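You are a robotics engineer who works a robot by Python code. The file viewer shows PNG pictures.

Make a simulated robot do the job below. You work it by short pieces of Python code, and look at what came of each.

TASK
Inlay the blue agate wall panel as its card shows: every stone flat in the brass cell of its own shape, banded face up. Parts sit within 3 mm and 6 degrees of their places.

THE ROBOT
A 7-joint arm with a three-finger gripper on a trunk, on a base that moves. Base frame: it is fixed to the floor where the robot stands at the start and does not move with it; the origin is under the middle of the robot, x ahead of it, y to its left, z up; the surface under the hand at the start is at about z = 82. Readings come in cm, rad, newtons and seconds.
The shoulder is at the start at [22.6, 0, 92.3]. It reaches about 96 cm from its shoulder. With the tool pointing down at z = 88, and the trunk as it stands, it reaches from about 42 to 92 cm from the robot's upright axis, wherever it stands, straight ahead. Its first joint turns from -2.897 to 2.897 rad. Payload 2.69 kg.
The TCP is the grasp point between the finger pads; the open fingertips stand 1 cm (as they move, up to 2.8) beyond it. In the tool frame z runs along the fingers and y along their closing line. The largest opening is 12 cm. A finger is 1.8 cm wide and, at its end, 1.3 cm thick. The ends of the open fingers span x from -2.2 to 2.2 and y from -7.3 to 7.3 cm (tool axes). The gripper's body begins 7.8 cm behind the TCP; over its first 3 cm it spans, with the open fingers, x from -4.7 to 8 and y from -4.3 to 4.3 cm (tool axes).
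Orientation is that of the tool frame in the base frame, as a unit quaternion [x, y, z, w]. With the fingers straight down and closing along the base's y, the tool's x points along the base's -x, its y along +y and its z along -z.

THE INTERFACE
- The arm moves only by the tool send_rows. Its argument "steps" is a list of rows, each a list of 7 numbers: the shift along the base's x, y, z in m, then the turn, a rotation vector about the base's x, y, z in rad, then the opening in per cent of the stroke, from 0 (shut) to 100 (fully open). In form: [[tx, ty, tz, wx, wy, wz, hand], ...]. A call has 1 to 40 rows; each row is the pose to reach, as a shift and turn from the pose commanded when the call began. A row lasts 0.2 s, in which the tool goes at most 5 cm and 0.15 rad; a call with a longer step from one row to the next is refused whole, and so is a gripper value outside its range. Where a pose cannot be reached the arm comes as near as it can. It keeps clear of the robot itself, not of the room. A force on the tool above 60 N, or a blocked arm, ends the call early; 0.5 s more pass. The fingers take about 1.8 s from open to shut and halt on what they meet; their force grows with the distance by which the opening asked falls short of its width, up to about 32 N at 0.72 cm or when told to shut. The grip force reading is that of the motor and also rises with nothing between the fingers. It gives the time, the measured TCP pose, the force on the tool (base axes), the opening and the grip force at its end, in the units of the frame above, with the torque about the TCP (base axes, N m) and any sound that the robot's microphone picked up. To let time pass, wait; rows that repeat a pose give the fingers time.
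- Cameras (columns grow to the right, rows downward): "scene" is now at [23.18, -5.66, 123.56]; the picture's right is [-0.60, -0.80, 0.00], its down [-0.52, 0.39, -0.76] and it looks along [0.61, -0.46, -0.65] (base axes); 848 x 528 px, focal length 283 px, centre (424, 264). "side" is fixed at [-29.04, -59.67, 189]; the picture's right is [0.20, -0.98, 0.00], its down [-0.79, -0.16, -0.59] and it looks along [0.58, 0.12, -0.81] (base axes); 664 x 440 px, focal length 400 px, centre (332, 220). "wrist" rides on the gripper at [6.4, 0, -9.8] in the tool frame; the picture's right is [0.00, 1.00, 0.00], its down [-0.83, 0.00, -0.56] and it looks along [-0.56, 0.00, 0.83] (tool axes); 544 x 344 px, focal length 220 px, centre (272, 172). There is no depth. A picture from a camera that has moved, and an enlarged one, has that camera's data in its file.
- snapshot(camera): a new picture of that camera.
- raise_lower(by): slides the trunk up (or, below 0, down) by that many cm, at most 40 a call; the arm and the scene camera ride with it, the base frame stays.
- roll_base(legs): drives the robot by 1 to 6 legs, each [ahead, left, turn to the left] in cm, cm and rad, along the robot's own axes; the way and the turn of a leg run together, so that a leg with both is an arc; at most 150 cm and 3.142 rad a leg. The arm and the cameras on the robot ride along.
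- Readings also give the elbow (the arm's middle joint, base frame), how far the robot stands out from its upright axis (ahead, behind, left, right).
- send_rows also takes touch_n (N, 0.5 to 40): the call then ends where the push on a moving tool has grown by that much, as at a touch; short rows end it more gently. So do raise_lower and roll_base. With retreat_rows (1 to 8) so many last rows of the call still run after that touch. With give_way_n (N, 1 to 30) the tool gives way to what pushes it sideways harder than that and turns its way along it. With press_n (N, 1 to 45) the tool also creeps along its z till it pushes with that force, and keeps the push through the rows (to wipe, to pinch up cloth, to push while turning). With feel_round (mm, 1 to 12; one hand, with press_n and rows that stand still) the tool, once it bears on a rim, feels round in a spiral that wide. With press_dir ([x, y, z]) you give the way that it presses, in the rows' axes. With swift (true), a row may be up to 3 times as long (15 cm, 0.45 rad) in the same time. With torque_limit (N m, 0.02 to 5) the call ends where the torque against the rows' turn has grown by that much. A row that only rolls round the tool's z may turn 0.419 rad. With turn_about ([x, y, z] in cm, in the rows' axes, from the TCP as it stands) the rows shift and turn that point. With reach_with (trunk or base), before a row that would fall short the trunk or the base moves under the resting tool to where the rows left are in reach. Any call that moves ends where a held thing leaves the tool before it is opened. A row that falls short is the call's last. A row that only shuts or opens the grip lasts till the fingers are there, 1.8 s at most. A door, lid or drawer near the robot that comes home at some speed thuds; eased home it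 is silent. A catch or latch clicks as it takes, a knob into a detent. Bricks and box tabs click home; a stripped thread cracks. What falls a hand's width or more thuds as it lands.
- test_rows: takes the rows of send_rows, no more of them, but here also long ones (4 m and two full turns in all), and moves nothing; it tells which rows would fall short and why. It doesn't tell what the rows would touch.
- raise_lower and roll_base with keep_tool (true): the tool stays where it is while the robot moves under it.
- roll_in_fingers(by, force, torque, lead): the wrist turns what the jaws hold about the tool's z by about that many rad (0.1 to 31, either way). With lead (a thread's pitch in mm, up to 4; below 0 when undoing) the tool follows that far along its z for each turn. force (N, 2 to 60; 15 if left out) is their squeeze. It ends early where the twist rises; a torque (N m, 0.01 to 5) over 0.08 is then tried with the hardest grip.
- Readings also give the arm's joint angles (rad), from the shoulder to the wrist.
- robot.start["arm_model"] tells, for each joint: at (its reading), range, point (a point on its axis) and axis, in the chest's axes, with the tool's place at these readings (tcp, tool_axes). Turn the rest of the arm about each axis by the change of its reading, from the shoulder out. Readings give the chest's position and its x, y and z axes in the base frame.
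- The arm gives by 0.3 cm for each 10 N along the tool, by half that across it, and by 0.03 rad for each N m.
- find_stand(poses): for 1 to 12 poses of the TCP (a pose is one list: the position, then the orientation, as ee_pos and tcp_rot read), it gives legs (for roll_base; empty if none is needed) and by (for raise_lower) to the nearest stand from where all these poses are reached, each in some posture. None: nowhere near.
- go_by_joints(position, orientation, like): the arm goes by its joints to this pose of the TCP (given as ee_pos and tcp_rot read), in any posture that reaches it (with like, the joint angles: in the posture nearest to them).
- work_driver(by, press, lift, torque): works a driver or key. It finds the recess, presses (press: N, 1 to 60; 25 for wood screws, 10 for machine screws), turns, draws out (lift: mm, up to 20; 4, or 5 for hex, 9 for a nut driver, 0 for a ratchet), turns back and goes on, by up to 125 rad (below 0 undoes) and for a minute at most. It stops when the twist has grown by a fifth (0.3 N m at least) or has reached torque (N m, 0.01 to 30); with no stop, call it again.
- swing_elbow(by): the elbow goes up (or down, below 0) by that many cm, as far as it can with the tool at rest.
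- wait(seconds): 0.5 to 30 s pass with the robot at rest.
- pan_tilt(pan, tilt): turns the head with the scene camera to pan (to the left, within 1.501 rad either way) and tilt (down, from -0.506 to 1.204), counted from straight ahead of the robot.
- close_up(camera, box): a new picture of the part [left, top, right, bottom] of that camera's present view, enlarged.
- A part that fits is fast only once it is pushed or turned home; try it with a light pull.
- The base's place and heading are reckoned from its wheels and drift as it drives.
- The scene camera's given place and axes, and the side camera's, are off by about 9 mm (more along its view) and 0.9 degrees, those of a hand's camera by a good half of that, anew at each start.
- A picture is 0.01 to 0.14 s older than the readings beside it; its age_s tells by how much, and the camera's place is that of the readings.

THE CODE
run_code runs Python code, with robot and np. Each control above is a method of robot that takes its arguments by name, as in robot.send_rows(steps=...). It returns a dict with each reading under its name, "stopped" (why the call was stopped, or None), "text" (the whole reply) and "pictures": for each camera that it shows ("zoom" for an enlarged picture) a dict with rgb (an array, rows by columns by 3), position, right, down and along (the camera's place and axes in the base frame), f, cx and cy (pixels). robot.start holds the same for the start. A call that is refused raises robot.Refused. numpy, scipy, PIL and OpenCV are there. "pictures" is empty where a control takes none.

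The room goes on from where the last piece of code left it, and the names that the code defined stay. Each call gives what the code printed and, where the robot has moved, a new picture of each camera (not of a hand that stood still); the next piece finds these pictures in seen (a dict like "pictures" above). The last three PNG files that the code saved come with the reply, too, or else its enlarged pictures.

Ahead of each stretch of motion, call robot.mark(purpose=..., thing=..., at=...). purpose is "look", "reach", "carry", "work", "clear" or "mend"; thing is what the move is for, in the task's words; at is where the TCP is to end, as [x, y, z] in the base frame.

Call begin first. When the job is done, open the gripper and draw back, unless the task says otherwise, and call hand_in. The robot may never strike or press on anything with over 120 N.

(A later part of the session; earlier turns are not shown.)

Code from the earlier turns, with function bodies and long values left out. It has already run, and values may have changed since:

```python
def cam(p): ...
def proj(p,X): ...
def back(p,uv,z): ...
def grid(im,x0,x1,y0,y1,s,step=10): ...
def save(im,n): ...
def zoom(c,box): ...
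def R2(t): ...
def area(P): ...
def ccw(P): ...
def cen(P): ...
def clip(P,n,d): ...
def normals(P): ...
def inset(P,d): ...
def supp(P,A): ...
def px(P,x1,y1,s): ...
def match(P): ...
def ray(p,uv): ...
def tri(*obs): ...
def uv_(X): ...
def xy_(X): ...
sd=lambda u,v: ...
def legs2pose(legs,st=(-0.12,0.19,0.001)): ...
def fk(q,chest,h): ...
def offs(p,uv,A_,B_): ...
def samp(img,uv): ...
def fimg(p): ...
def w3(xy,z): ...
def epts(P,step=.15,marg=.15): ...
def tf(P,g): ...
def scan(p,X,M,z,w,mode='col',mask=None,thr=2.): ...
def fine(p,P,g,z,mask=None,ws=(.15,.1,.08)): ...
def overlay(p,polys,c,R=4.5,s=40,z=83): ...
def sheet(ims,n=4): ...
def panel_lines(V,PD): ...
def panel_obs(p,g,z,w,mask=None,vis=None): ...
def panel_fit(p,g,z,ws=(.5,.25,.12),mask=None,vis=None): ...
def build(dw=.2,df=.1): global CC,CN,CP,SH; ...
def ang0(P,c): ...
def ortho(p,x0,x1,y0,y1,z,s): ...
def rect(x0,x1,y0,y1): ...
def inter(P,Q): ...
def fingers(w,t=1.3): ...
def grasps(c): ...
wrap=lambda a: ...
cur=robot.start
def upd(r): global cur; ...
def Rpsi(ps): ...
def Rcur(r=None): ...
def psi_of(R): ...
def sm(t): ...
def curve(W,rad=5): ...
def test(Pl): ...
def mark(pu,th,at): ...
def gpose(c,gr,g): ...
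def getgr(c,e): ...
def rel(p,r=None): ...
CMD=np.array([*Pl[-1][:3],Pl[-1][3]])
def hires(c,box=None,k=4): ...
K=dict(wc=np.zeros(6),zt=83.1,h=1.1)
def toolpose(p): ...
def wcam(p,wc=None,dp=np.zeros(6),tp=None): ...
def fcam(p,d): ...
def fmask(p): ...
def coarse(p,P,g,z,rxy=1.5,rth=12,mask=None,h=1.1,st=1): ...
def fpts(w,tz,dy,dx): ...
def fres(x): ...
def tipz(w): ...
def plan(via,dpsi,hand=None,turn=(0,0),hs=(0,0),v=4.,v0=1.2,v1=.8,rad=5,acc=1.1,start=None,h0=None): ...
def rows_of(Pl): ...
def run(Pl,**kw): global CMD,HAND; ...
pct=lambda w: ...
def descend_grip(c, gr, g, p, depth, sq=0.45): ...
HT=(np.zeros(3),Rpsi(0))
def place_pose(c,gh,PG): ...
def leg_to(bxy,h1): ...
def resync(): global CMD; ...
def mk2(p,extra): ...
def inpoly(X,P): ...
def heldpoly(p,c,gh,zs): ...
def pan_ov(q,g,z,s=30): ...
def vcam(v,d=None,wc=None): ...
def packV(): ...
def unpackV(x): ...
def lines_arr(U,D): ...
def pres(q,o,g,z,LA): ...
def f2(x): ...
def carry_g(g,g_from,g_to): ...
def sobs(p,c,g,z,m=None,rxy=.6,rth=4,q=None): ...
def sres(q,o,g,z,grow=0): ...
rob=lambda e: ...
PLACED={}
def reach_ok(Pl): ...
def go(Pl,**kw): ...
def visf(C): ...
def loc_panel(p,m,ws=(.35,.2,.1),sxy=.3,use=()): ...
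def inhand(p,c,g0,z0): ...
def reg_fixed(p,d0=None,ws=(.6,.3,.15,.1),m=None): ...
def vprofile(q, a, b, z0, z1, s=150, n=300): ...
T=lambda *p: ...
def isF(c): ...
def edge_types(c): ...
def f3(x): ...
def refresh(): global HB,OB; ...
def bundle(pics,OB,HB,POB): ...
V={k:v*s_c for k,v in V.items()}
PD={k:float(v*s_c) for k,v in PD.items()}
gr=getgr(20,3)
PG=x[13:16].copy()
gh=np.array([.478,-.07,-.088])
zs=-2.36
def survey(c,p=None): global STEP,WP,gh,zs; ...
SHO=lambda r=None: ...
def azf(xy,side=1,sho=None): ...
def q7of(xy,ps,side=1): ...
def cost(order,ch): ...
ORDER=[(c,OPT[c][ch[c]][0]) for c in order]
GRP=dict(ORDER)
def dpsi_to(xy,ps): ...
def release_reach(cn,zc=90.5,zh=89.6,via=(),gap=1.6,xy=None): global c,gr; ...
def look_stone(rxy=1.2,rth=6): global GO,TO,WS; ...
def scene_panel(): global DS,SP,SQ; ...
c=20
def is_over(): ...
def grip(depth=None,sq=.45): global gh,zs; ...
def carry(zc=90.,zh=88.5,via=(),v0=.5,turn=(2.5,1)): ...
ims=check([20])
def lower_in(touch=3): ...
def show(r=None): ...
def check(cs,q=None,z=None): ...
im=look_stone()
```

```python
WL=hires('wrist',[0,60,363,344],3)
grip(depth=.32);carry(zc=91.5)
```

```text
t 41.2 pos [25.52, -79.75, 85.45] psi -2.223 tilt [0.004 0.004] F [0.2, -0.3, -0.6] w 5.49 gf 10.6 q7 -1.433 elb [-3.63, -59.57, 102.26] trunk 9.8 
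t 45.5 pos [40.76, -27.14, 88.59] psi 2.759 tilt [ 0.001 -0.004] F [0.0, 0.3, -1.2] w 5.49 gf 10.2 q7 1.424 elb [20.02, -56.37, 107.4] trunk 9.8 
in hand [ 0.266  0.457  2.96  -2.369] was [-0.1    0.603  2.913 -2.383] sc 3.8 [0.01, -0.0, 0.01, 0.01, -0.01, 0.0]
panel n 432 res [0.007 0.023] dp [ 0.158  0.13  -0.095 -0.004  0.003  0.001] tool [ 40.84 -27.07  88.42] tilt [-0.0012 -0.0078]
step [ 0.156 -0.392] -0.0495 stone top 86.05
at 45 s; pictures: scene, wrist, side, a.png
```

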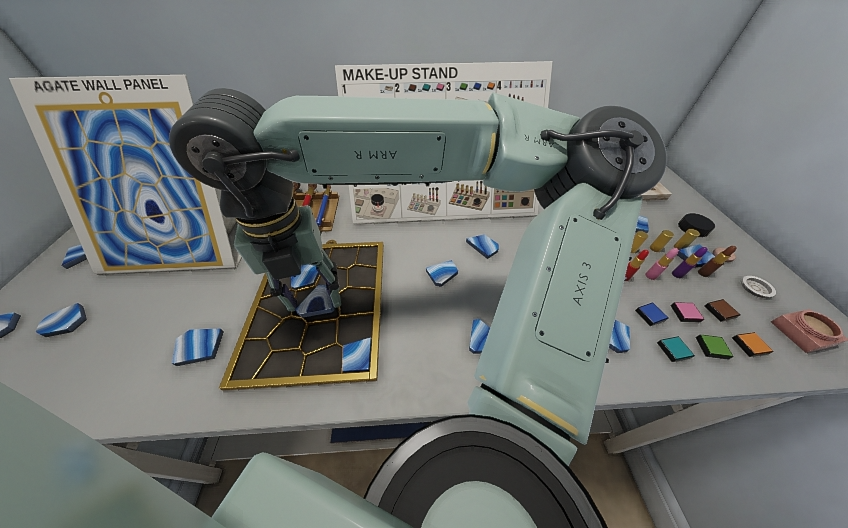

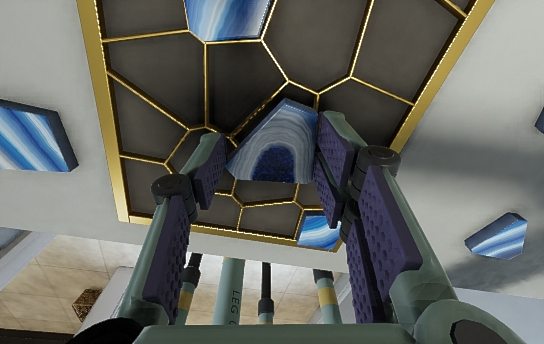

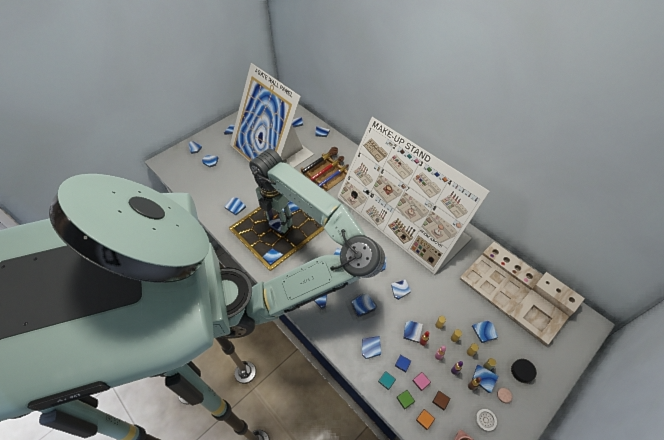

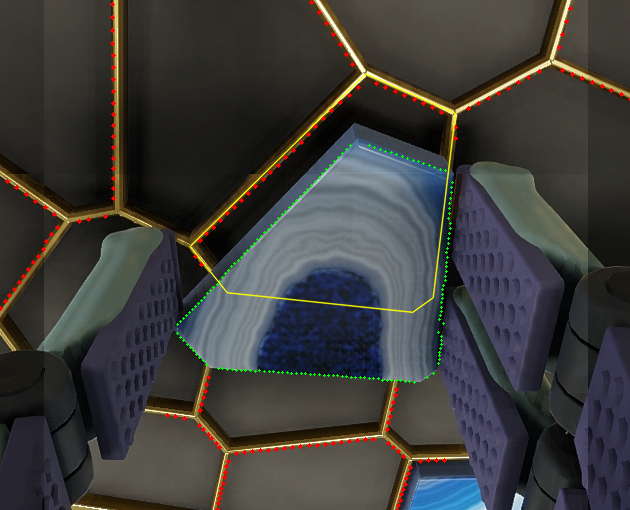

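```python
print([(k,round(g['kx']-g['x0'],2),round(g['al'])) for k,g in ORDER])
lower_in();survey(c)
```

```text
[(6, np.float64(-0.54), 0), (11, np.float64(0.63), 0), (15, np.float64(0.9), 10), (18, np.float64(0.9), 3), (9, np.float64(0.09), 0), (12, np.float64(-0.9), 11), (8, np.float64(-0.9), 7), (1, np.float64(0.9), 4), (16, np.float64(0.9), 7), (19, np.float64(0.9), 5), (2, np.float64(-0.9), 8), (3, np.float64(0.9), 1), (14, np.float64(0.61), 0)]
over False entry 86.62 end 85.98
t 48.2 pos [40.95, -27.49, 86.03] psi 2.714 tilt [ 0.003 -0.005] F [1.4, 0.1, 0.7] w 5.42 gf 9.0 q7 1.468 elb [20.06, -56.63, 106.63] trunk 9.9 stopped in row 10: the force on the tool changed by as much as was ask
in hand [ 0.28   0.428  2.969 -2.356] was [ 0.266  0.457  2.96  -2.369] sc 3.8 [0.01, -0.0, -0.0, -0.0, 0.0, -0.0]
panel n 411 res [0.007 0.021] dp [ 0.135  0.109 -0.062 -0.002  0.001  0.002] tool [ 41.05 -27.45  85.94] tilt [-0.0001 -0.0056]
step [-0.051 -0.059] -0.0129 stone top 83.58
at 48 s; pictures: scene, wrist, side, a.png
```

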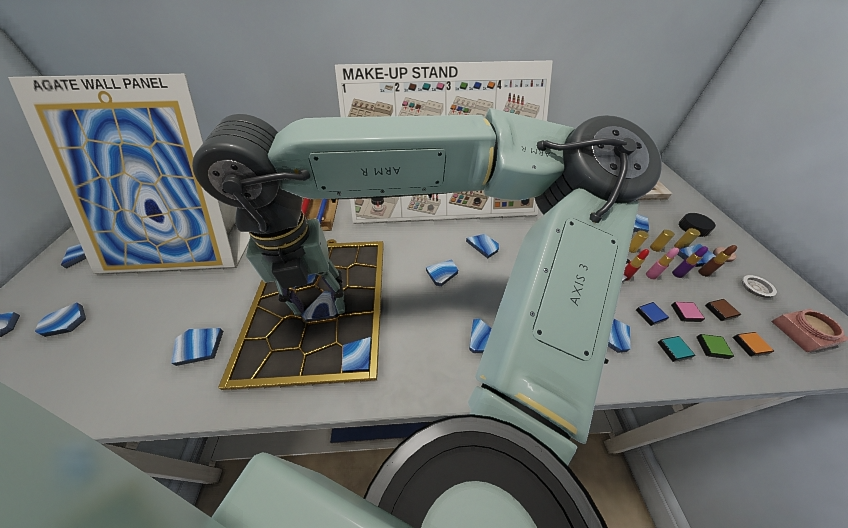

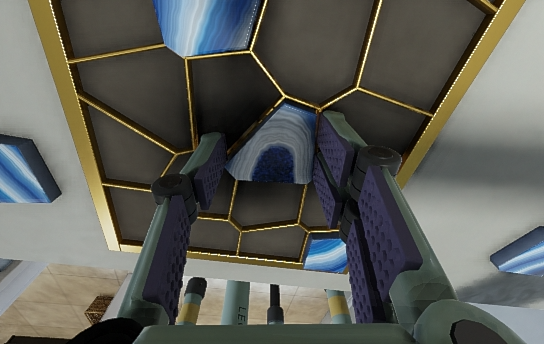

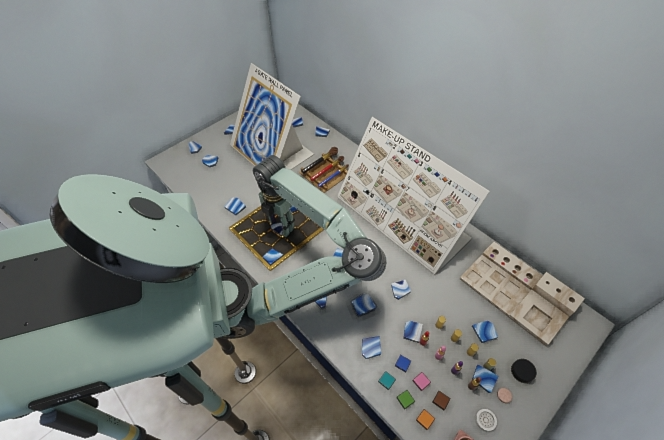

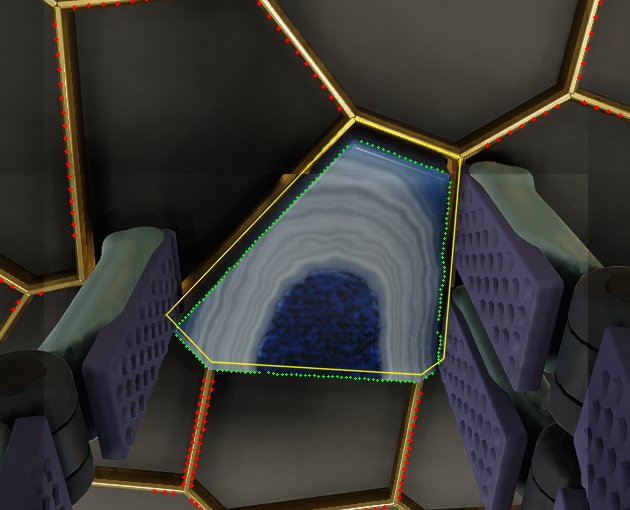

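```python
def grasps(c,mg=.6):
    P=SH[c];N,L=normals(P);out=[]
    for e in range(len(P)):
        if L[e]<2.2: continue
        ph=np.arctan2(N[e,1],N[e,0])-np.pi/2;Q=P@R2(ph);a,b=sorted([Q[e,0],Q[(e+1)%len(P),0]]);best=None;Nq,_=normals(Q)
        def low(x0):
            K_=clip(clip(Q,np.array([1.,0]),x0+.9),np.array([-1.,0]),-(x0-.9));return K_[K_[:,1].argmin()]
        for x0 in np.arange(-1.3,1.31,.05):
            ov=min(b-x0,x0-a)-.4
            if ov<.55: continue
            k=low(x0);al=0
            for dx in(-mg,mg):
                k2=low(x0+dx)
                if abs(abs(k2[0]-x0-dx)-.9)<1e-6:
                    j=np.abs(((k2-Q)*Nq).sum(1)).argmin();al=max(al,np.degrees(np.arccos(-Nq[j,1])))
            sup=min(min(b,x0+2.2)-k[0],k[0]-max(a,x0-2.2))
            if sup<.4: continue
            cost=(al/13)**2+(.5*(x0+k[0])/.9)**2*.6+max(0,1.1-ov)*2+max(0,1-sup)*2+.1*x0*x0
            if best is None or cost<best['cost']: best=dict(e=e,ph=ph,o=R2(ph)@np.array([x0,(Q[e,1]+k[1])/2]),w=Q[e,1]-k[1],al=al,cost=cost,x0=x0,kx=k[0],ov=ov,sup=sup)
        if best and best['cost']<4.5:
            F=[tf(f,[*(best['o']+CC[c]),ph]) for f in fingers(best['w'],1.6)]
            best['cov']=[d for d in SH if d!=c and any(inter(f,SH[d]+CC[d])>0 for f in F)];out.append(best)
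    return sorted(out,key=lambda g:g['cost'])
GR={k:grasps(k) for k in SH}
def desc(k):
    for g in GR[k]: print(k,'e%d cost %.1f w %.1f al %.0f x0 %.2f kx %.2f ov %.1f sup %.1f'%tuple(g[a] for a in('e','cost','w','al','x0','kx','ov','sup')),g['cov'])
for k,g in ORDER[2:]:
    GRP[k]=g=getgr(k,g['e']);print(k,'e%d cost %.1f w %.1f al %.0f x0 %.2f kx %.2f ov %.1f sup %.1f'%tuple(g[a] for a in('e','cost','w','al','x0','kx','ov','sup')),g['cov'])
release_reach(15)
im=look_stone();save(np.hstack([im]+check([11])),'a.png')
```

```text
15 e2 cost 0.6 w 4.9 al 10 x0 -0.40 kx 0.50 ov 1.5 sup 1.1 [14, 16]
18 e3 cost 0.1 w 4.0 al 3 x0 -0.40 kx 0.50 ov 1.1 sup 1.3 [14, 17]
9 e2 cost 0.0 w 5.6 al 0 x0 -0.05 kx 0.04 ov 1.7 sup 2.1 [10, 13]
12 e2 cost 0.7 w 5.3 al 11 x0 0.40 kx -0.50 ov 1.9 sup 1.3 [8, 16]
8 e1 cost 0.3 w 5.0 al 7 x0 0.40 kx -0.50 ov 1.9 sup 1.3 [7]
1 e2 cost 0.1 w 4.4 al 4 x0 -0.40 kx 0.50 ov 1.6 sup 1.2 [2]
16 e0 cost 0.3 w 5.5 al 7 x0 -0.40 kx 0.50 ov 1.2 sup 1.3 [15, 19]
19 e1 cost 0.2 w 5.3 al 5 x0 -0.25 kx 0.65 ov 1.1 sup 1.3 [16, 18, 20]
2 e2 cost 0.4 w 5.3 al 8 x0 0.40 kx -0.50 ov 1.5 sup 1.3 [1, 3, 7]
3 e4 cost 0.0 w 5.0 al 1 x0 -0.40 kx 0.50 ov 1.4 sup 1.3 [2, 4]
14 e2 cost 0.3 w 5.2 al 0 x0 0.50 kx 0.76 ov 1.4 sup 1.5 [13, 15, 17]
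t 48.9 pos [40.95, -27.49, 86.03] psi 2.714 tilt [ 0.003 -0.005] F [0.8, 0.4, 0.0] w 5.96 gf 0.0 q7 1.468 elb [20.06, -56.63, 106.63] trunk 9.9 
t 52.4 pos [26.85, -67.89, 89.52] psi -2.636 tilt [ 0.004 -0.001] F [-0.2, -0.5, -0.5] w 6.48 gf 0.1 q7 -0.695 elb [-6.5, -58.0, 103.96] trunk 9.9 
stone 15 [ 26.51  -67.727   0.385  83.026] map [ 26.36 -67.95   0.39] sc 3.7 [-0.03, 0.01, -0.01, 0.0, 0.0]
reg [-0.112  0.297  0.166 -0.001 -0.    -0.002] 859 [0.005 0.01 ]
placed 11 off [-0.01  0.08] deg 0.2 sc 4.3 grow 0.010 [0.0, 0.0, 0.01, 0.0, 0.0, 0.0]
at 52 s; pictures: scene, wrist, side, a.png
```

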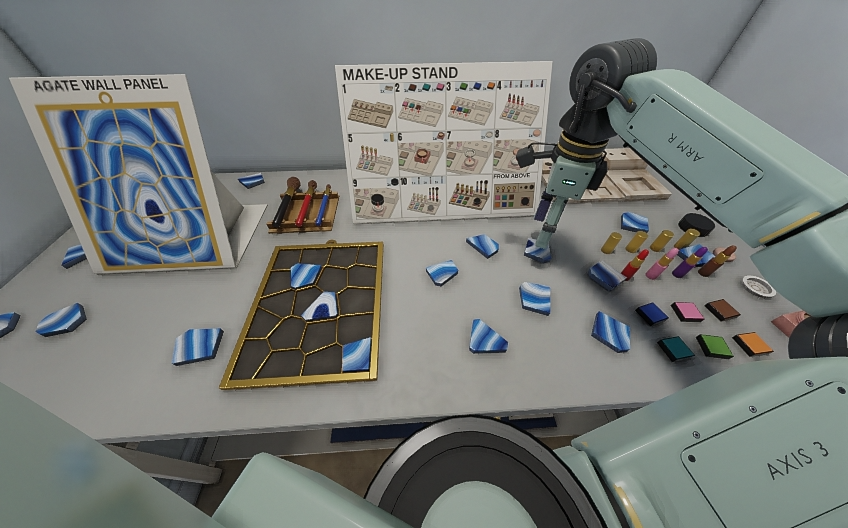

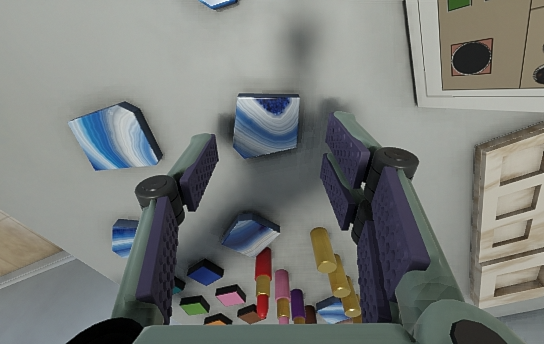

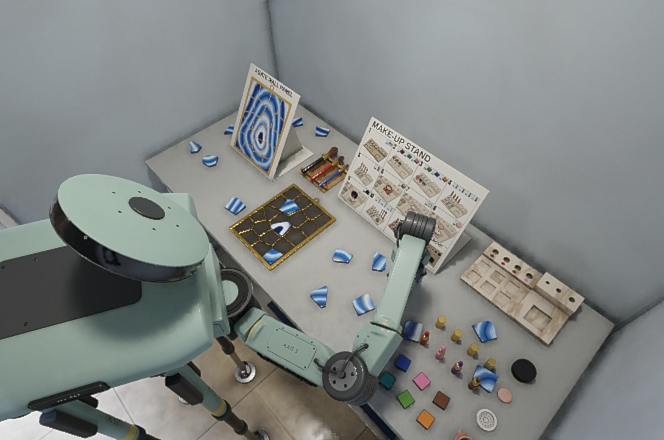

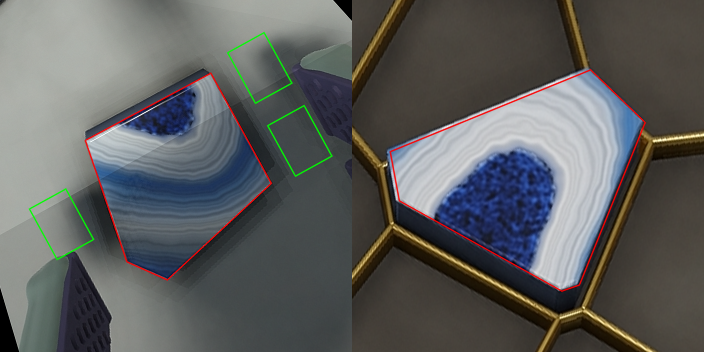

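```python
_inh,_loc=inhand,loc_panel;QC={}
def inhand(p,c,g0,z0):
    g,z,o=_inh(p,c,g0,z0);e=sres(wcam(p,tp=HT),o,g,z);QC.update(sc=o['sc'],e=np.percentile(abs(e),75),dz=z-z0);return g,z,o
def loc_panel(p,m,**kw):
    q,t,R,o=_loc(p,m,**kw);QC.update(n=len(o['I']),pe=np.percentile(abs(pres(q,o,PG,K['zw'],lines_arr(V,PD))),70));return q,t,R,o
def good(): return QC['sc']>2.7 and QC['e']<.025 and abs(QC['dz'])<.13 and QC['n']>120 and QC['pe']<.025 and np.linalg.norm(STEP['d'])<.8 and abs(STEP['dps'])<.07
def do_place(**kw):
    carry(**kw)
    if not good(): print('CHECK',QC);return
    lower_in();survey(c)
grip();do_place()
```

```text
t 54.8 pos [26.72, -67.4, 85.47] psi -2.636 tilt [ 0.004 -0.001] F [0.2, -0.5, -0.3] w 4.92 gf 15.9 q7 -0.668 elb [-7.63, -58.24, 101.66] trunk 9.9 
t 58.2 pos [36.86, -25.33, 88.16] psi 2.649 tilt [ 0.004 -0.001] F [0.6, -0.6, -0.7] w 4.92 gf 15.5 q7 1.637 elb [19.21, -56.59, 107.7] trunk 9.9 
in hand [ 0.388 -0.033  3.026 -2.348] was [ 0.4   -0.029  3.024 -2.326] sc 3.2 [0.01, -0.0, 0.0, -0.0, 0.0]
panel n 294 res [0.006 0.018] dp [ 0.156  0.253  0.021 -0.003  0.001  0.001] tool [ 36.97 -25.02  88.24] tilt [ 0.002  -0.0036]
step [-0.106 -0.218] -0.0056 stone top 85.89
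over False entry 86.79 end 86.15
t 60.5 pos [36.84, -25.38, 86.05] psi 2.642 tilt [ 0.004 -0.001] F [1.6, 0.0, -0.1] w 4.92 gf 15.2 q7 1.646 elb [19.29, -56.87, 107.24] trunk 9.9 
in hand [ 0.393 -0.056  3.031 -2.354] was [ 0.388 -0.033  3.026 -2.348] sc 3.3 [-0.01, 0.0, -0.01, 0.0, 0.0]
panel n 269 res [0.005 0.023] dp [ 0.164  0.126  0.002 -0.001  0.001  0.001] tool [ 36.96 -25.35  86.01] tilt [ 0.0018 -0.0025]
step [-0.106  0.085] -0.0045 stone top 83.65
at 61 s; pictures: scene, wrist, side, a.png
```

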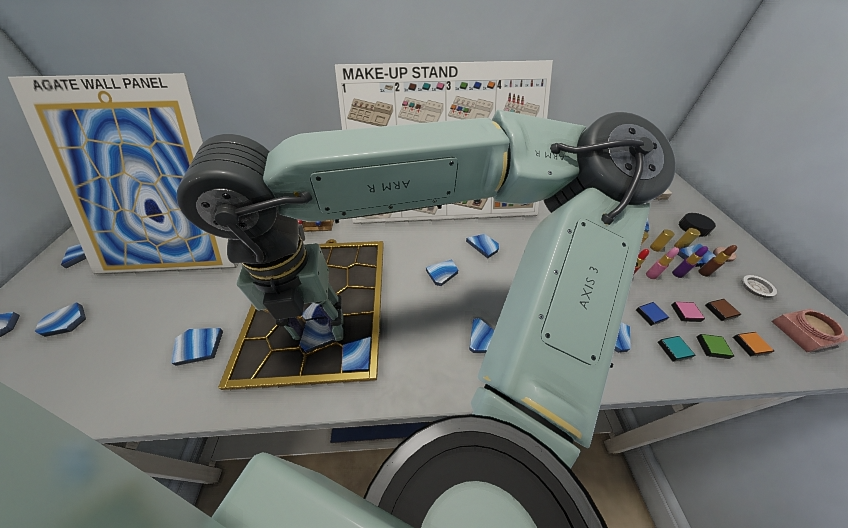

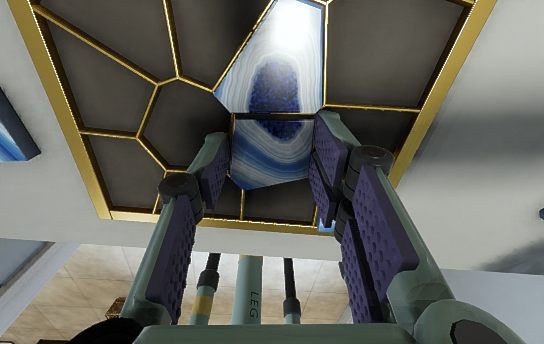

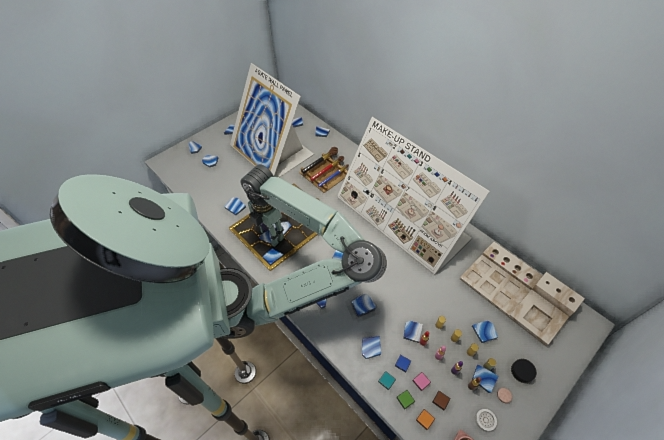

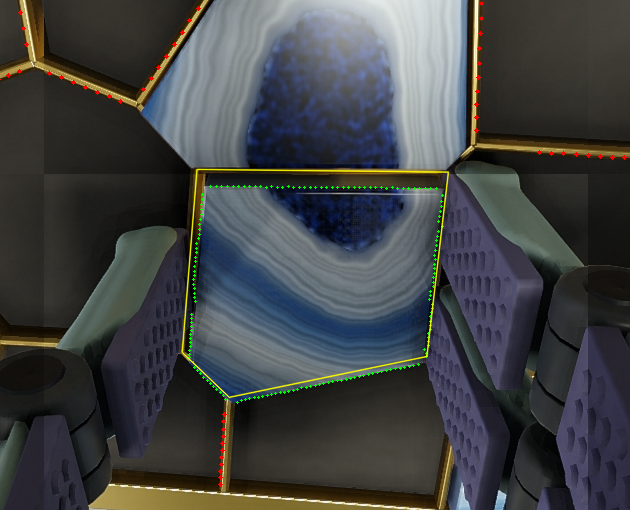

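```python
OFF=np.array([.12,.15])
def carry(zc=90.,zh=88.1,via=(),v0=.5,turn=(2.5,1)):
    global OFF
    xy,ps=place_pose(c,gh,PG);xy=xy-OFF;mark('carry',f'stone for cell {c}',[*xy,zh])
    go(plan([[*CMD[:2],zc],*via,[*xy,max(zh+1.6,min(zc,91))],[*xy,zh]],dpsi_to(xy,ps),turn=turn,v0=v0,v1=.5,rad=4))
    if cur['grasp_force']<8: raise RuntimeError('lost')
    survey(c);OFF=.4*OFF+.6*(STEP['t'][:2]-CMD[:2])
def nxt(cn,chk=True,**kw):
    k=c;release_reach(cn,**kw);im=look_stone();save(np.hstack([im]+(check([k]) if chk else [])),'a.png')
nxt(18)
```

```text
t 61.1 pos [36.85, -25.38, 86.05] psi 2.642 tilt [ 0.004 -0.001] F [0.4, -0.2, -0.6] w 5.49 gf 0.1 q7 1.646 elb [19.29, -56.87, 107.24] trunk 9.9 
t 64.2 pos [34.74, -60.69, 89.43] psi -3.094 tilt [ 0.    -0.002] F [-0.8, 0.3, 0.0] w 5.49 gf 0.1 q7 0.009 elb [-0.38, -59.63, 105.08] trunk 9.9 
stone 18 [ 34.212 -60.443   4.704  83.027] map [ 34.18 -60.56   4.7 ] sc 3.6 [0.0, -0.02, 0.02, 0.0, -0.0]
reg [-0.121  0.279  0.17  -0.001 -0.001 -0.002] 826 [0.005 0.01 ]
placed 15 off [ 0.08 -0.04] deg 0.1 sc 4.3 grow 0.010 [0.02, 0.0, -0.0, 0.0, -0.01]
at 64 s; pictures: scene, wrist, side, a.png
```

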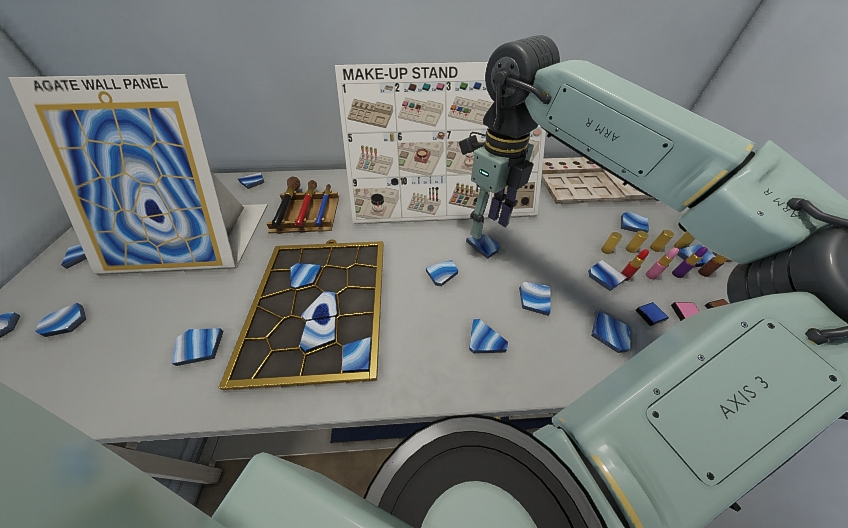

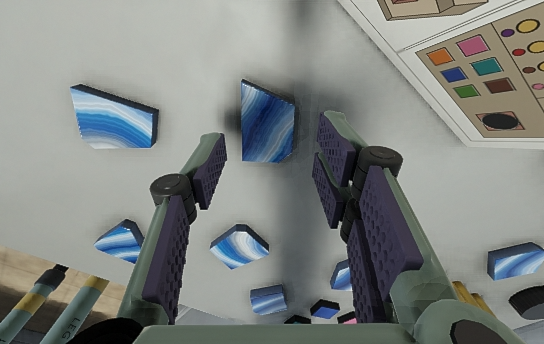

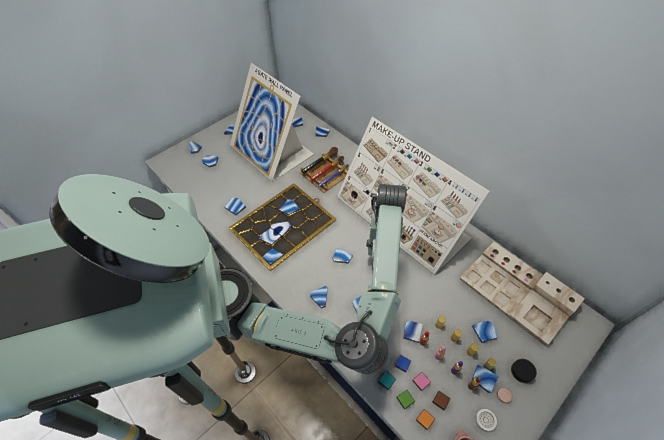

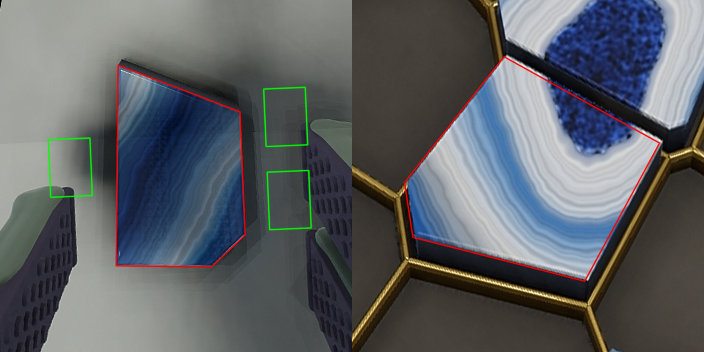

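```python
grip();do_place()
```

```text
t 66.5 pos [34.63, -60.44, 85.4] psi -3.096 tilt [ 0.    -0.004] F [-0.2, 0.2, 0.0] w 3.96 gf 15.7 q7 0.033 elb [-1.19, -59.77, 103.44] trunk 9.9 
t 69.9 pos [35.79, -18.35, 87.98] psi -2.134 tilt [ 0.005 -0.002] F [0.1, -0.3, -1.5] w 3.96 gf 15.5 q7 0.365 elb [25.86, -53.37, 107.21] trunk 9.9 
in hand [ 0.4   -0.11   1.526 -2.375] was [ 0.4   -0.107  1.52  -2.366] sc 3.3 [-0.0, -0.0, 0.0, -0.01, -0.0]
panel n 409 res [0.006 0.025] dp [ 0.091  0.118 -0.063  0.    -0.001  0.001] tool [ 35.92 -18.33  87.95] tilt [ 0.0044 -0.0006]
step [-0.042 -0.169] -0.0063 stone top 85.58
over False entry 86.70 end 86.06
t 72.2 pos [35.71, -18.69, 86.33] psi -2.134 tilt [0.006 0.001] F [0.1, 0.8, -1.1] w 3.96 gf 15.5 q7 0.375 elb [26.09, -53.3, 106.69] trunk 10.0 stopped in row 9: the force on the tool changed by as much as was aske
in hand [ 0.402 -0.106  1.525 -2.376] was [ 0.4   -0.11   1.526 -2.375] sc 3.4 [0.0, 0.0, 0.0, -0.02, -0.0]
panel n 332 res [0.008 0.02 ] dp [ 0.099  0.186  0.015  0.001 -0.002  0.003] tool [ 35.85 -18.57  86.32] tilt [0.0066 0.0011]
step [0.019 0.07 ] -0.0054 stone top 83.94
at 72 s; pictures: scene, wrist, side, a.png
```

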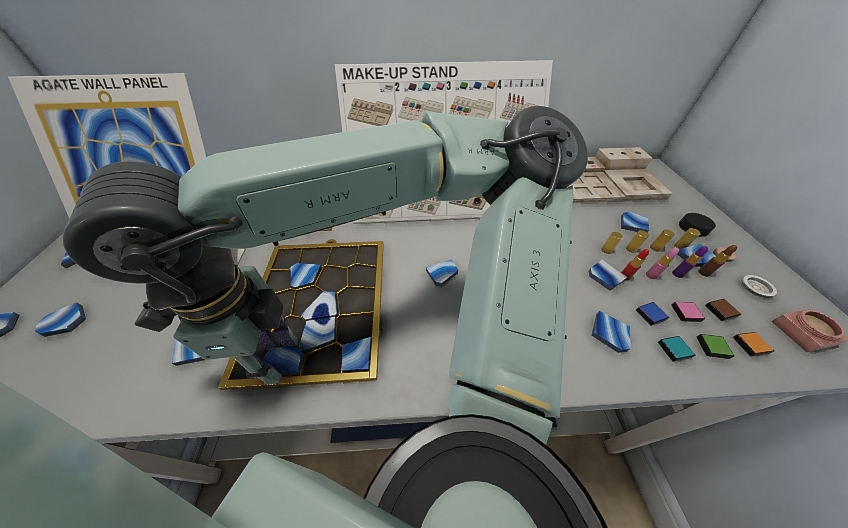

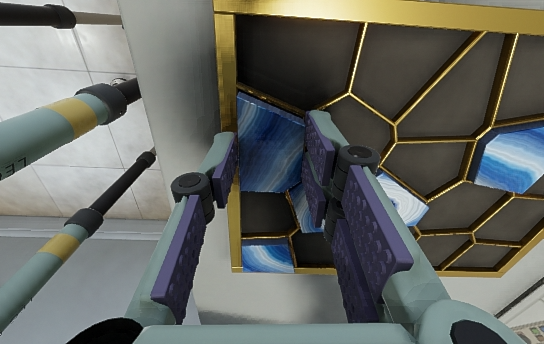

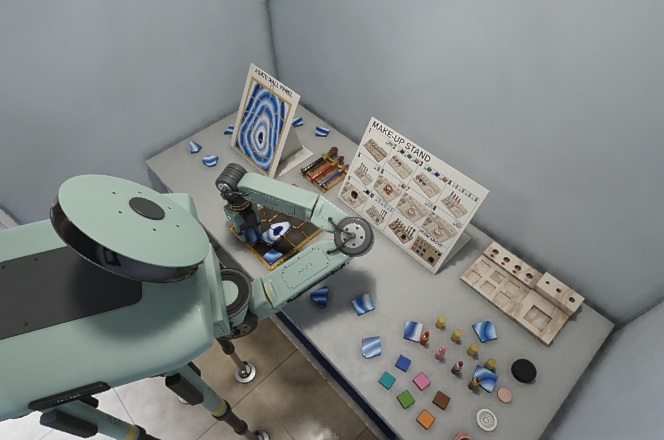

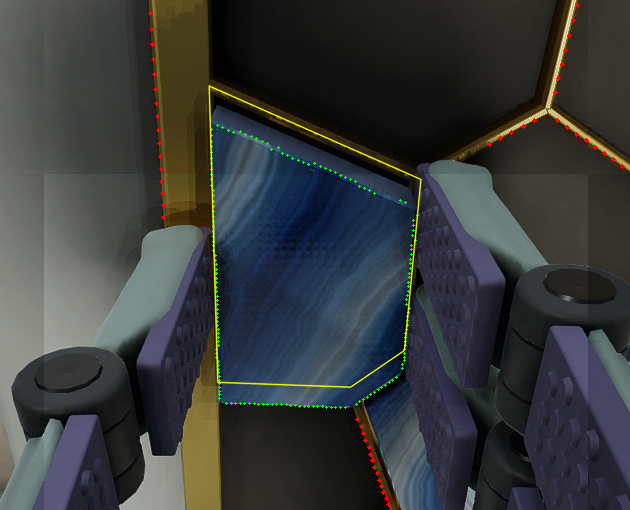

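```python
nxt(9,chk=False);im=look_stone();save(np.hstack([im]+check([18,15])),'a.png')
```

```text
t 72.7 pos [35.84, -18.82, 86.32] psi -2.134 tilt [0.006 0.001] F [-1.1, 0.5, 0.0] w 4.5 gf 0.0 q7 0.372 elb [25.8, -53.34, 106.41] trunk 10.0 
t 75.8 pos [18.99, -45.71, 89.67] psi -0.900 tilt [0.004 0.003] F [0.3, 0.4, -0.4] w 7.18 gf 0.1 q7 -1.847 elb [-12.79, -55.67, 99.44] trunk 10.0 
stone 9 [ 19.752 -45.269   2.16   83.014] map [ 19.6  -45.31   2.16] sc 3.5 [-0.0, -0.02, 0.01, -0.01, -0.0, 0.04]
stone 9 [ 19.752 -45.269   2.16   83.014] map [ 19.6  -45.31   2.16] sc 3.5 [-0.0, -0.02, 0.01, -0.01, -0.0, 0.04]
reg [-0.122  0.295  0.185 -0.001 -0.001 -0.002] 795 [0.005 0.01 ]
placed 18 off [ 0.06 -0.07] deg 0.2 sc 4.4 grow 0.003 [-0.0, 0.01, -0.01, -0.0, 0.01]
placed 15 off [ 0.08 -0.04] deg 0.1 sc 4.3 grow 0.010 [0.01, 0.0, -0.0, 0.0, -0.0]
at 76 s; pictures: scene, wrist, side, a.png
```

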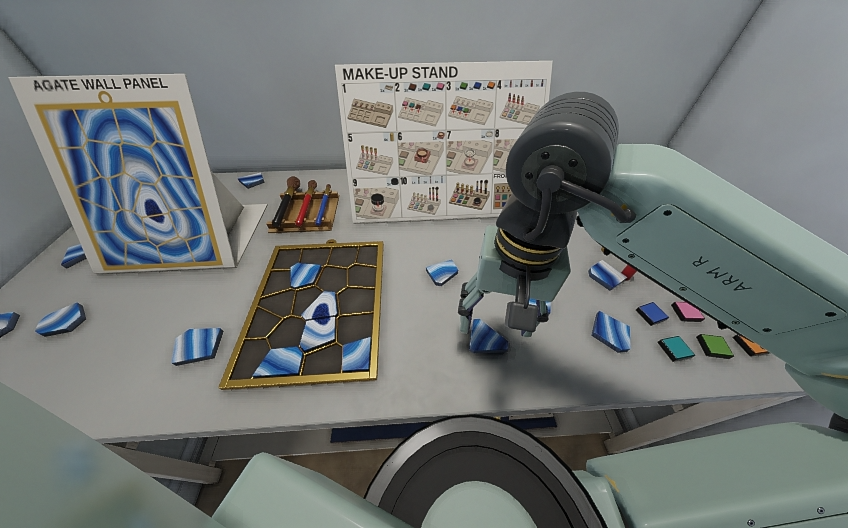

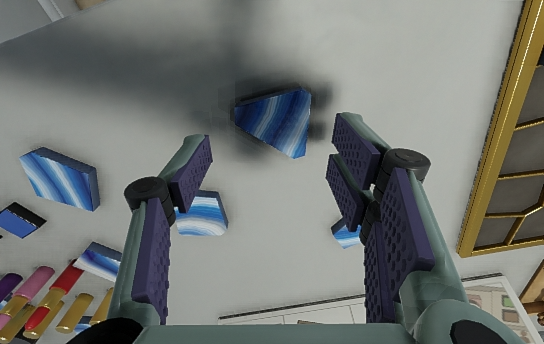

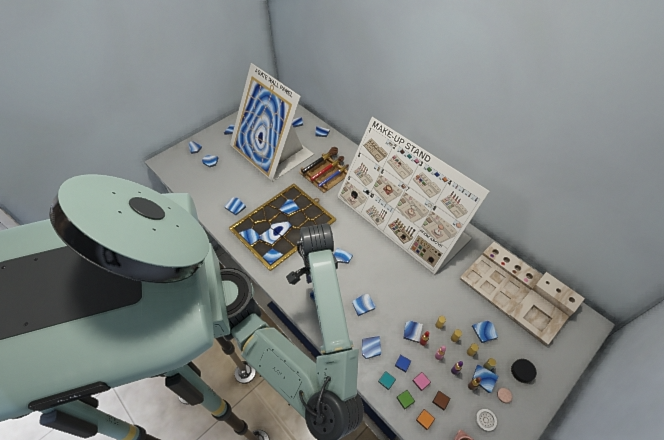

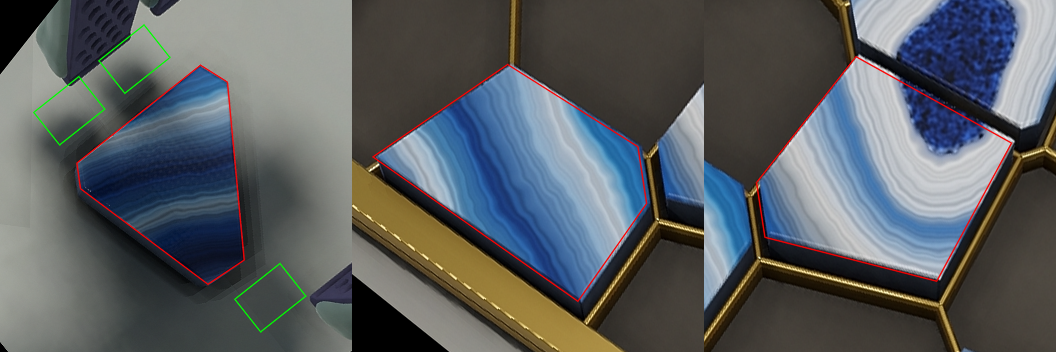

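```python
grip();do_place()
```

```text
t 78.2 pos [19.25, -45.48, 85.34] psi -0.902 tilt [ 0.001 -0.003] F [0.0, 0.6, 0.2] w 5.66 gf 18.5 q7 -1.932 elb [-15.6, -53.24, 102.11] trunk 10.0 
t 83.4 pos [46.79, -22.01, 88.26] psi 2.613 tilt [ 0.002 -0.001] F [-0.9, 0.0, -0.2] w 5.66 gf 18.9 q7 1.611 elb [27.28, -51.91, 107.22] trunk 10.0 
in hand [-0.011  0.573  3.062 -2.305] was [ 0.05   0.571  3.061 -2.274] sc 3.5 [-0.0, -0.01, -0.0, -0.02, -0.0, 0.02]
panel n 341 res [0.008 0.026] dp [ 0.202  0.164 -0.073  0.001  0.     0.   ] tool [ 46.98 -21.83  88.22] tilt [0.0021 0.0002]
step [-0.204  0.049] -0.0037 stone top 85.92
over False entry 86.36 end 85.72
t 85.9 pos [46.58, -21.95, 86.08] psi 2.607 tilt [0.002 0.001] F [0.1, 0.8, -1.6] w 5.66 gf 18.2 q7 1.63 elb [27.1, -52.46, 106.53] trunk 10.1 stopped in row 10: the force on the tool changed by as much as was ask
in hand [-0.009  0.571  3.063 -2.306] was [-0.011  0.573  3.062 -2.305] sc 3.5 [-0.0, 0.0, -0.0, -0.0, 0.0, 0.02]
panel n 259 res [0.008 0.021] dp [ 0.101  0.177 -0.108 -0.001 -0.002  0.   ] tool [ 46.69 -21.84  86.02] tilt [ 0.0043 -0.0002]
step [0.085 0.052] -0.0002 stone top 83.71
at 86 s; pictures: scene, wrist, side, a.png
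```

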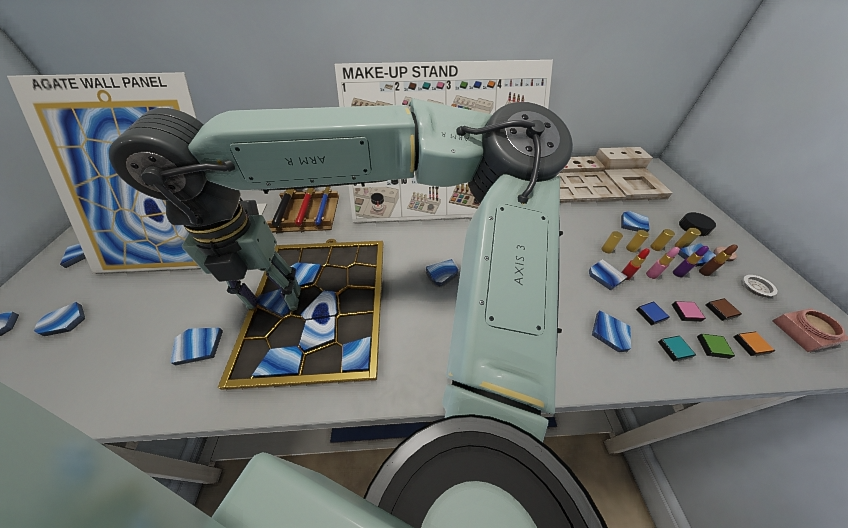

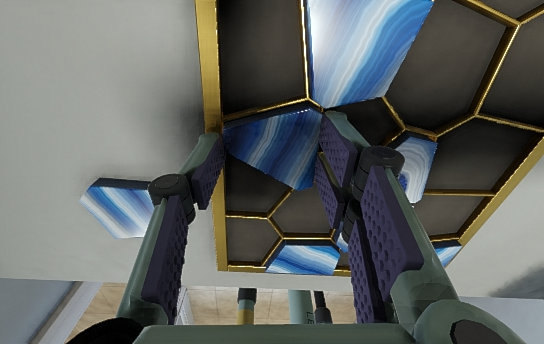

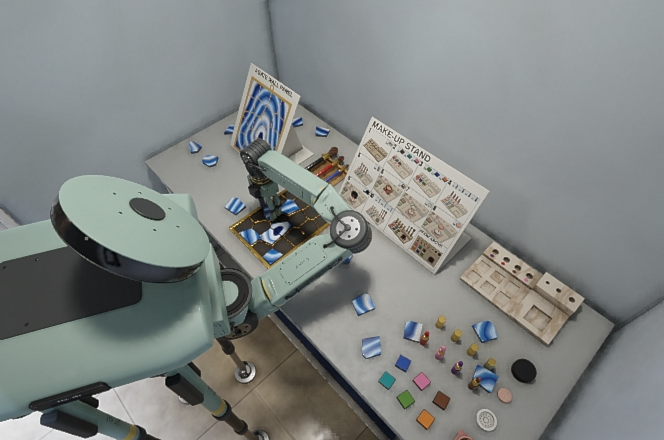

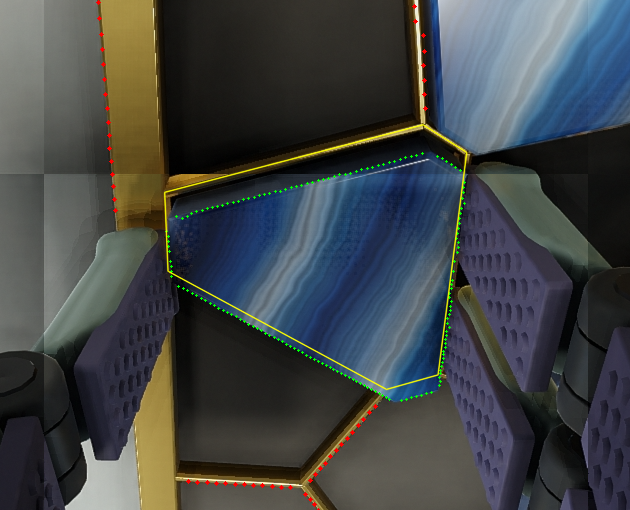

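```python
nxt(12,chk=False,zc=89.6,zh=89.)
```

```text
t 86.5 pos [46.56, -22.11, 86.05] psi 2.607 tilt [-0.001 -0.002] F [0.0, 0.1, 0.1] w 6.27 gf 0.0 q7 1.628 elb [27.1, -52.46, 106.53] trunk 10.1 
t 89.9 pos [46.9, -9.66, 88.98] psi -2.202 tilt [0.006 0.001] F [-0.3, -0.6, -1.6] w 6.87 gf 0.1 q7 0.414 elb [35.87, -43.19, 105.15] trunk 10.1 
stone 12 [47.039 -9.669  5.774 83.05 ] map [47.11 -9.31  5.78] sc 3.5 [-0.01, 0.01, -0.0, -0.0, 0.0]
at 90 s; pictures: scene, wrist, side, a.png
```

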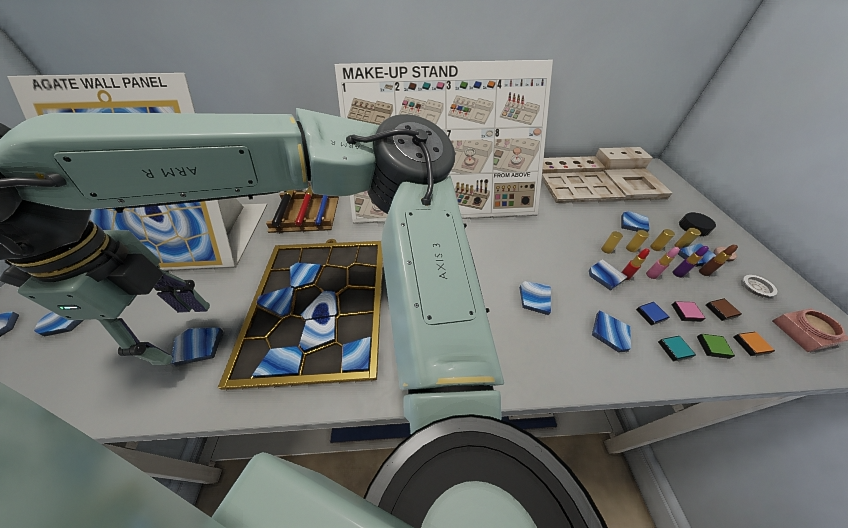

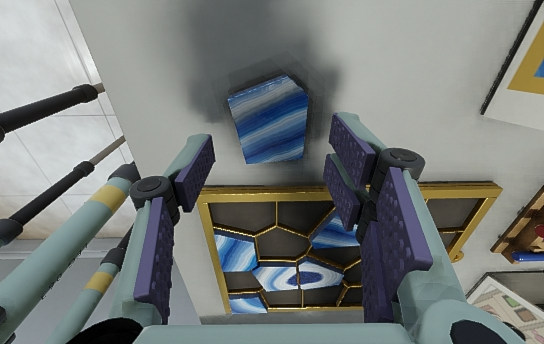

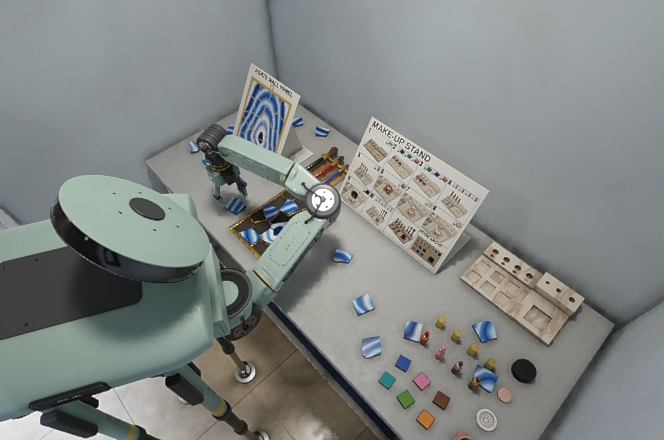

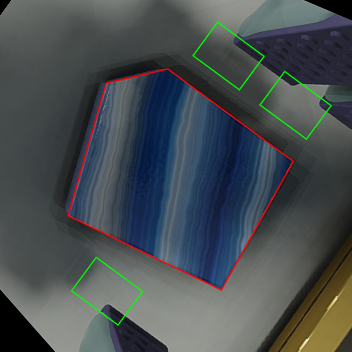

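```python
check([9,6]);grip();do_place(zc=89.6)
```

```text
reg [-0.105  0.292  0.168 -0.001 -0.    -0.002] 770 [0.006 0.013]
placed 9 off [-0.06 -0.06] deg -0.1 sc 4.4 grow -0.003 [-0.0, 0.03, -0.0, 0.03, -0.0, 0.02]
placed 6 off [-0.08  0.02] deg 0.9 sc 4.1 grow 0.009 [0.02, -0.0, 0.0, 0.0, -0.0, -0.0]
t 92.2 pos [46.55, -9.91, 85.4] psi -2.202 tilt [0.006 0.001] F [0.3, 0.4, 0.6] w 5.3 gf 18.8 q7 0.428 elb [36.15, -44.28, 103.27] trunk 10.1 
t 94.9 pos [38.17, -33.42, 87.96] psi -2.306 tilt [ 0.002 -0.004] F [0.3, 0.5, -1.0] w 5.3 gf 18.9 q7 0.077 elb [14.01, -59.43, 104.68] trunk 10.1 
in hand [-0.343  0.094  1.704 -2.322] was [-0.4    0.091  1.696 -2.303] sc 3.0 [0.0, -0.01, 0.0, 0.01, -0.04]
panel n 286 res [0.004 0.013] dp [ 0.043  0.159 -0.044  0.    -0.     0.002] tool [ 38.22 -33.41  87.99] tilt [ 0.0008 -0.0023]
step [0.116 0.246] -0.0126 stone top 85.66
CHECK {'sc': np.float64(3.035409866373852), 'e': np.float64(0.02692886143204279), 'dz': np.float64(-0.0184309118049506), 'n': 286, 'pe': np.float64(0.007810743816260887)}
at 95 s; pictures: scene, wrist, side, a.png
```

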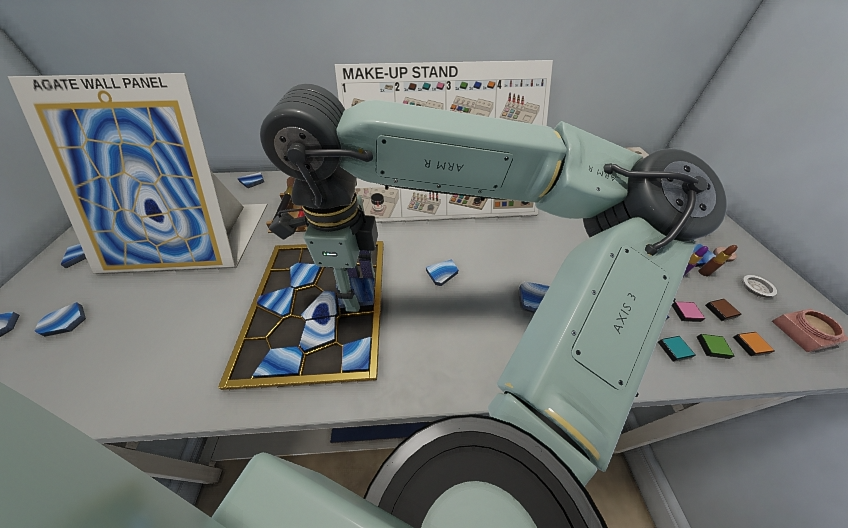

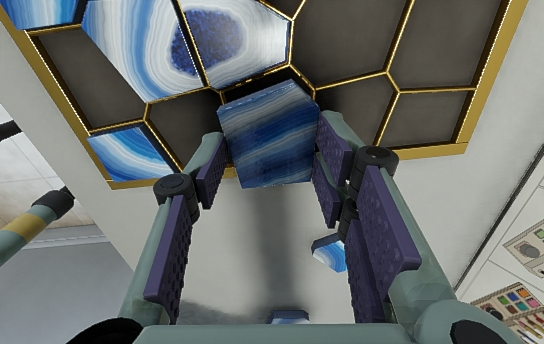

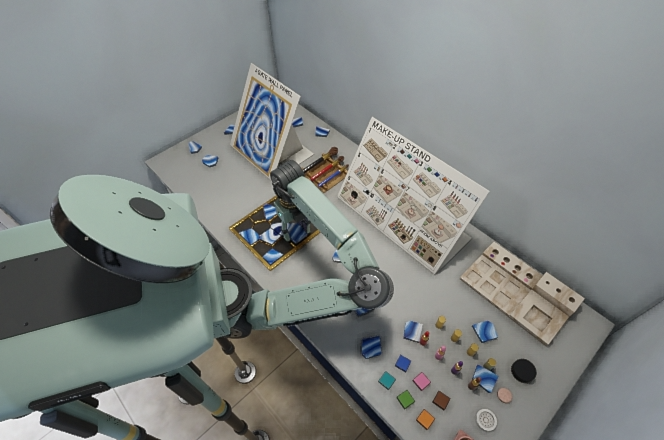

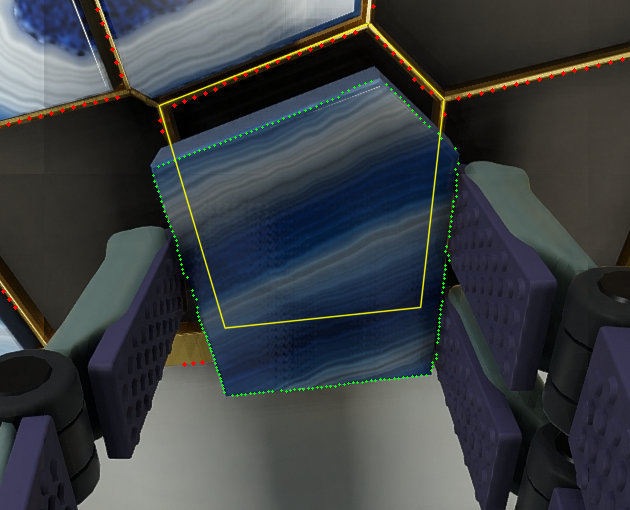

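```python
def good(): return QC['sc']>2.7 and QC['e']<.032 and abs(QC['dz'])<.13 and QC['n']>120 and QC['pe']<.025 and np.linalg.norm(STEP['d'])<.8 and abs(STEP['dps'])<.07
lower_in();survey(c)
def inside(): return STEP['top']<K['zw']+1.02 and np.linalg.norm(STEP['d'])<.2
if inside(): nxt(8)
```

```text
over False entry 86.61 end 85.97
t 97.2 pos [38.29, -33.18, 85.95] psi -2.316 tilt [ 0.002 -0.004] F [-1.2, -0.3, -2.0] w 5.3 gf 18.8 q7 0.099 elb [14.12, -59.6, 103.78] trunk 10.1 
in hand [-0.363  0.079  1.699 -2.306] was [-0.343  0.094  1.704 -2.322] sc 3.3 [-0.01, 0.01, -0.02, 0.0, 0.0]
panel n 240 res [0.004 0.011] dp [0.107 0.081 0.02  0.    0.    0.003] tool [ 38.4  -33.14  86.03] tilt [ 0.0011 -0.0022]
step [-0.069 -0.046] 0.0021 stone top 83.73
t 97.8 pos [38.29, -33.17, 85.95] psi -2.316 tilt [ 0.002 -0.004] F [0.9, 0.2, 0.1] w 5.89 gf 0.0 q7 0.099 elb [14.12, -59.6, 103.78] trunk 10.1 
t 101.2 pos [7.86, -62.37, 89.54] psi -1.207 tilt [0.003 0.005] F [0.2, 0.4, 0.1] w 6.65 gf 0.0 q7 -2.367 elb [-22.49, -44.97, 103.93] trunk 10.1 
stone 8 [  7.909 -61.695   1.923  83.063] map [  7.74 -61.94   1.93] sc 3.6 [0.0, 0.01, 0.0, -0.01, 0.0]
reg [-0.114  0.272  0.152 -0.001 -0.001 -0.002] 745 [0.005 0.01 ]
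placed 12 off [0.04 0.05] deg -0.2 sc 4.3 grow 0.006 [-0.02, 0.0, -0.0, 0.01, 0.0]
at 101 s; pictures: scene, wrist, side, a.png
```

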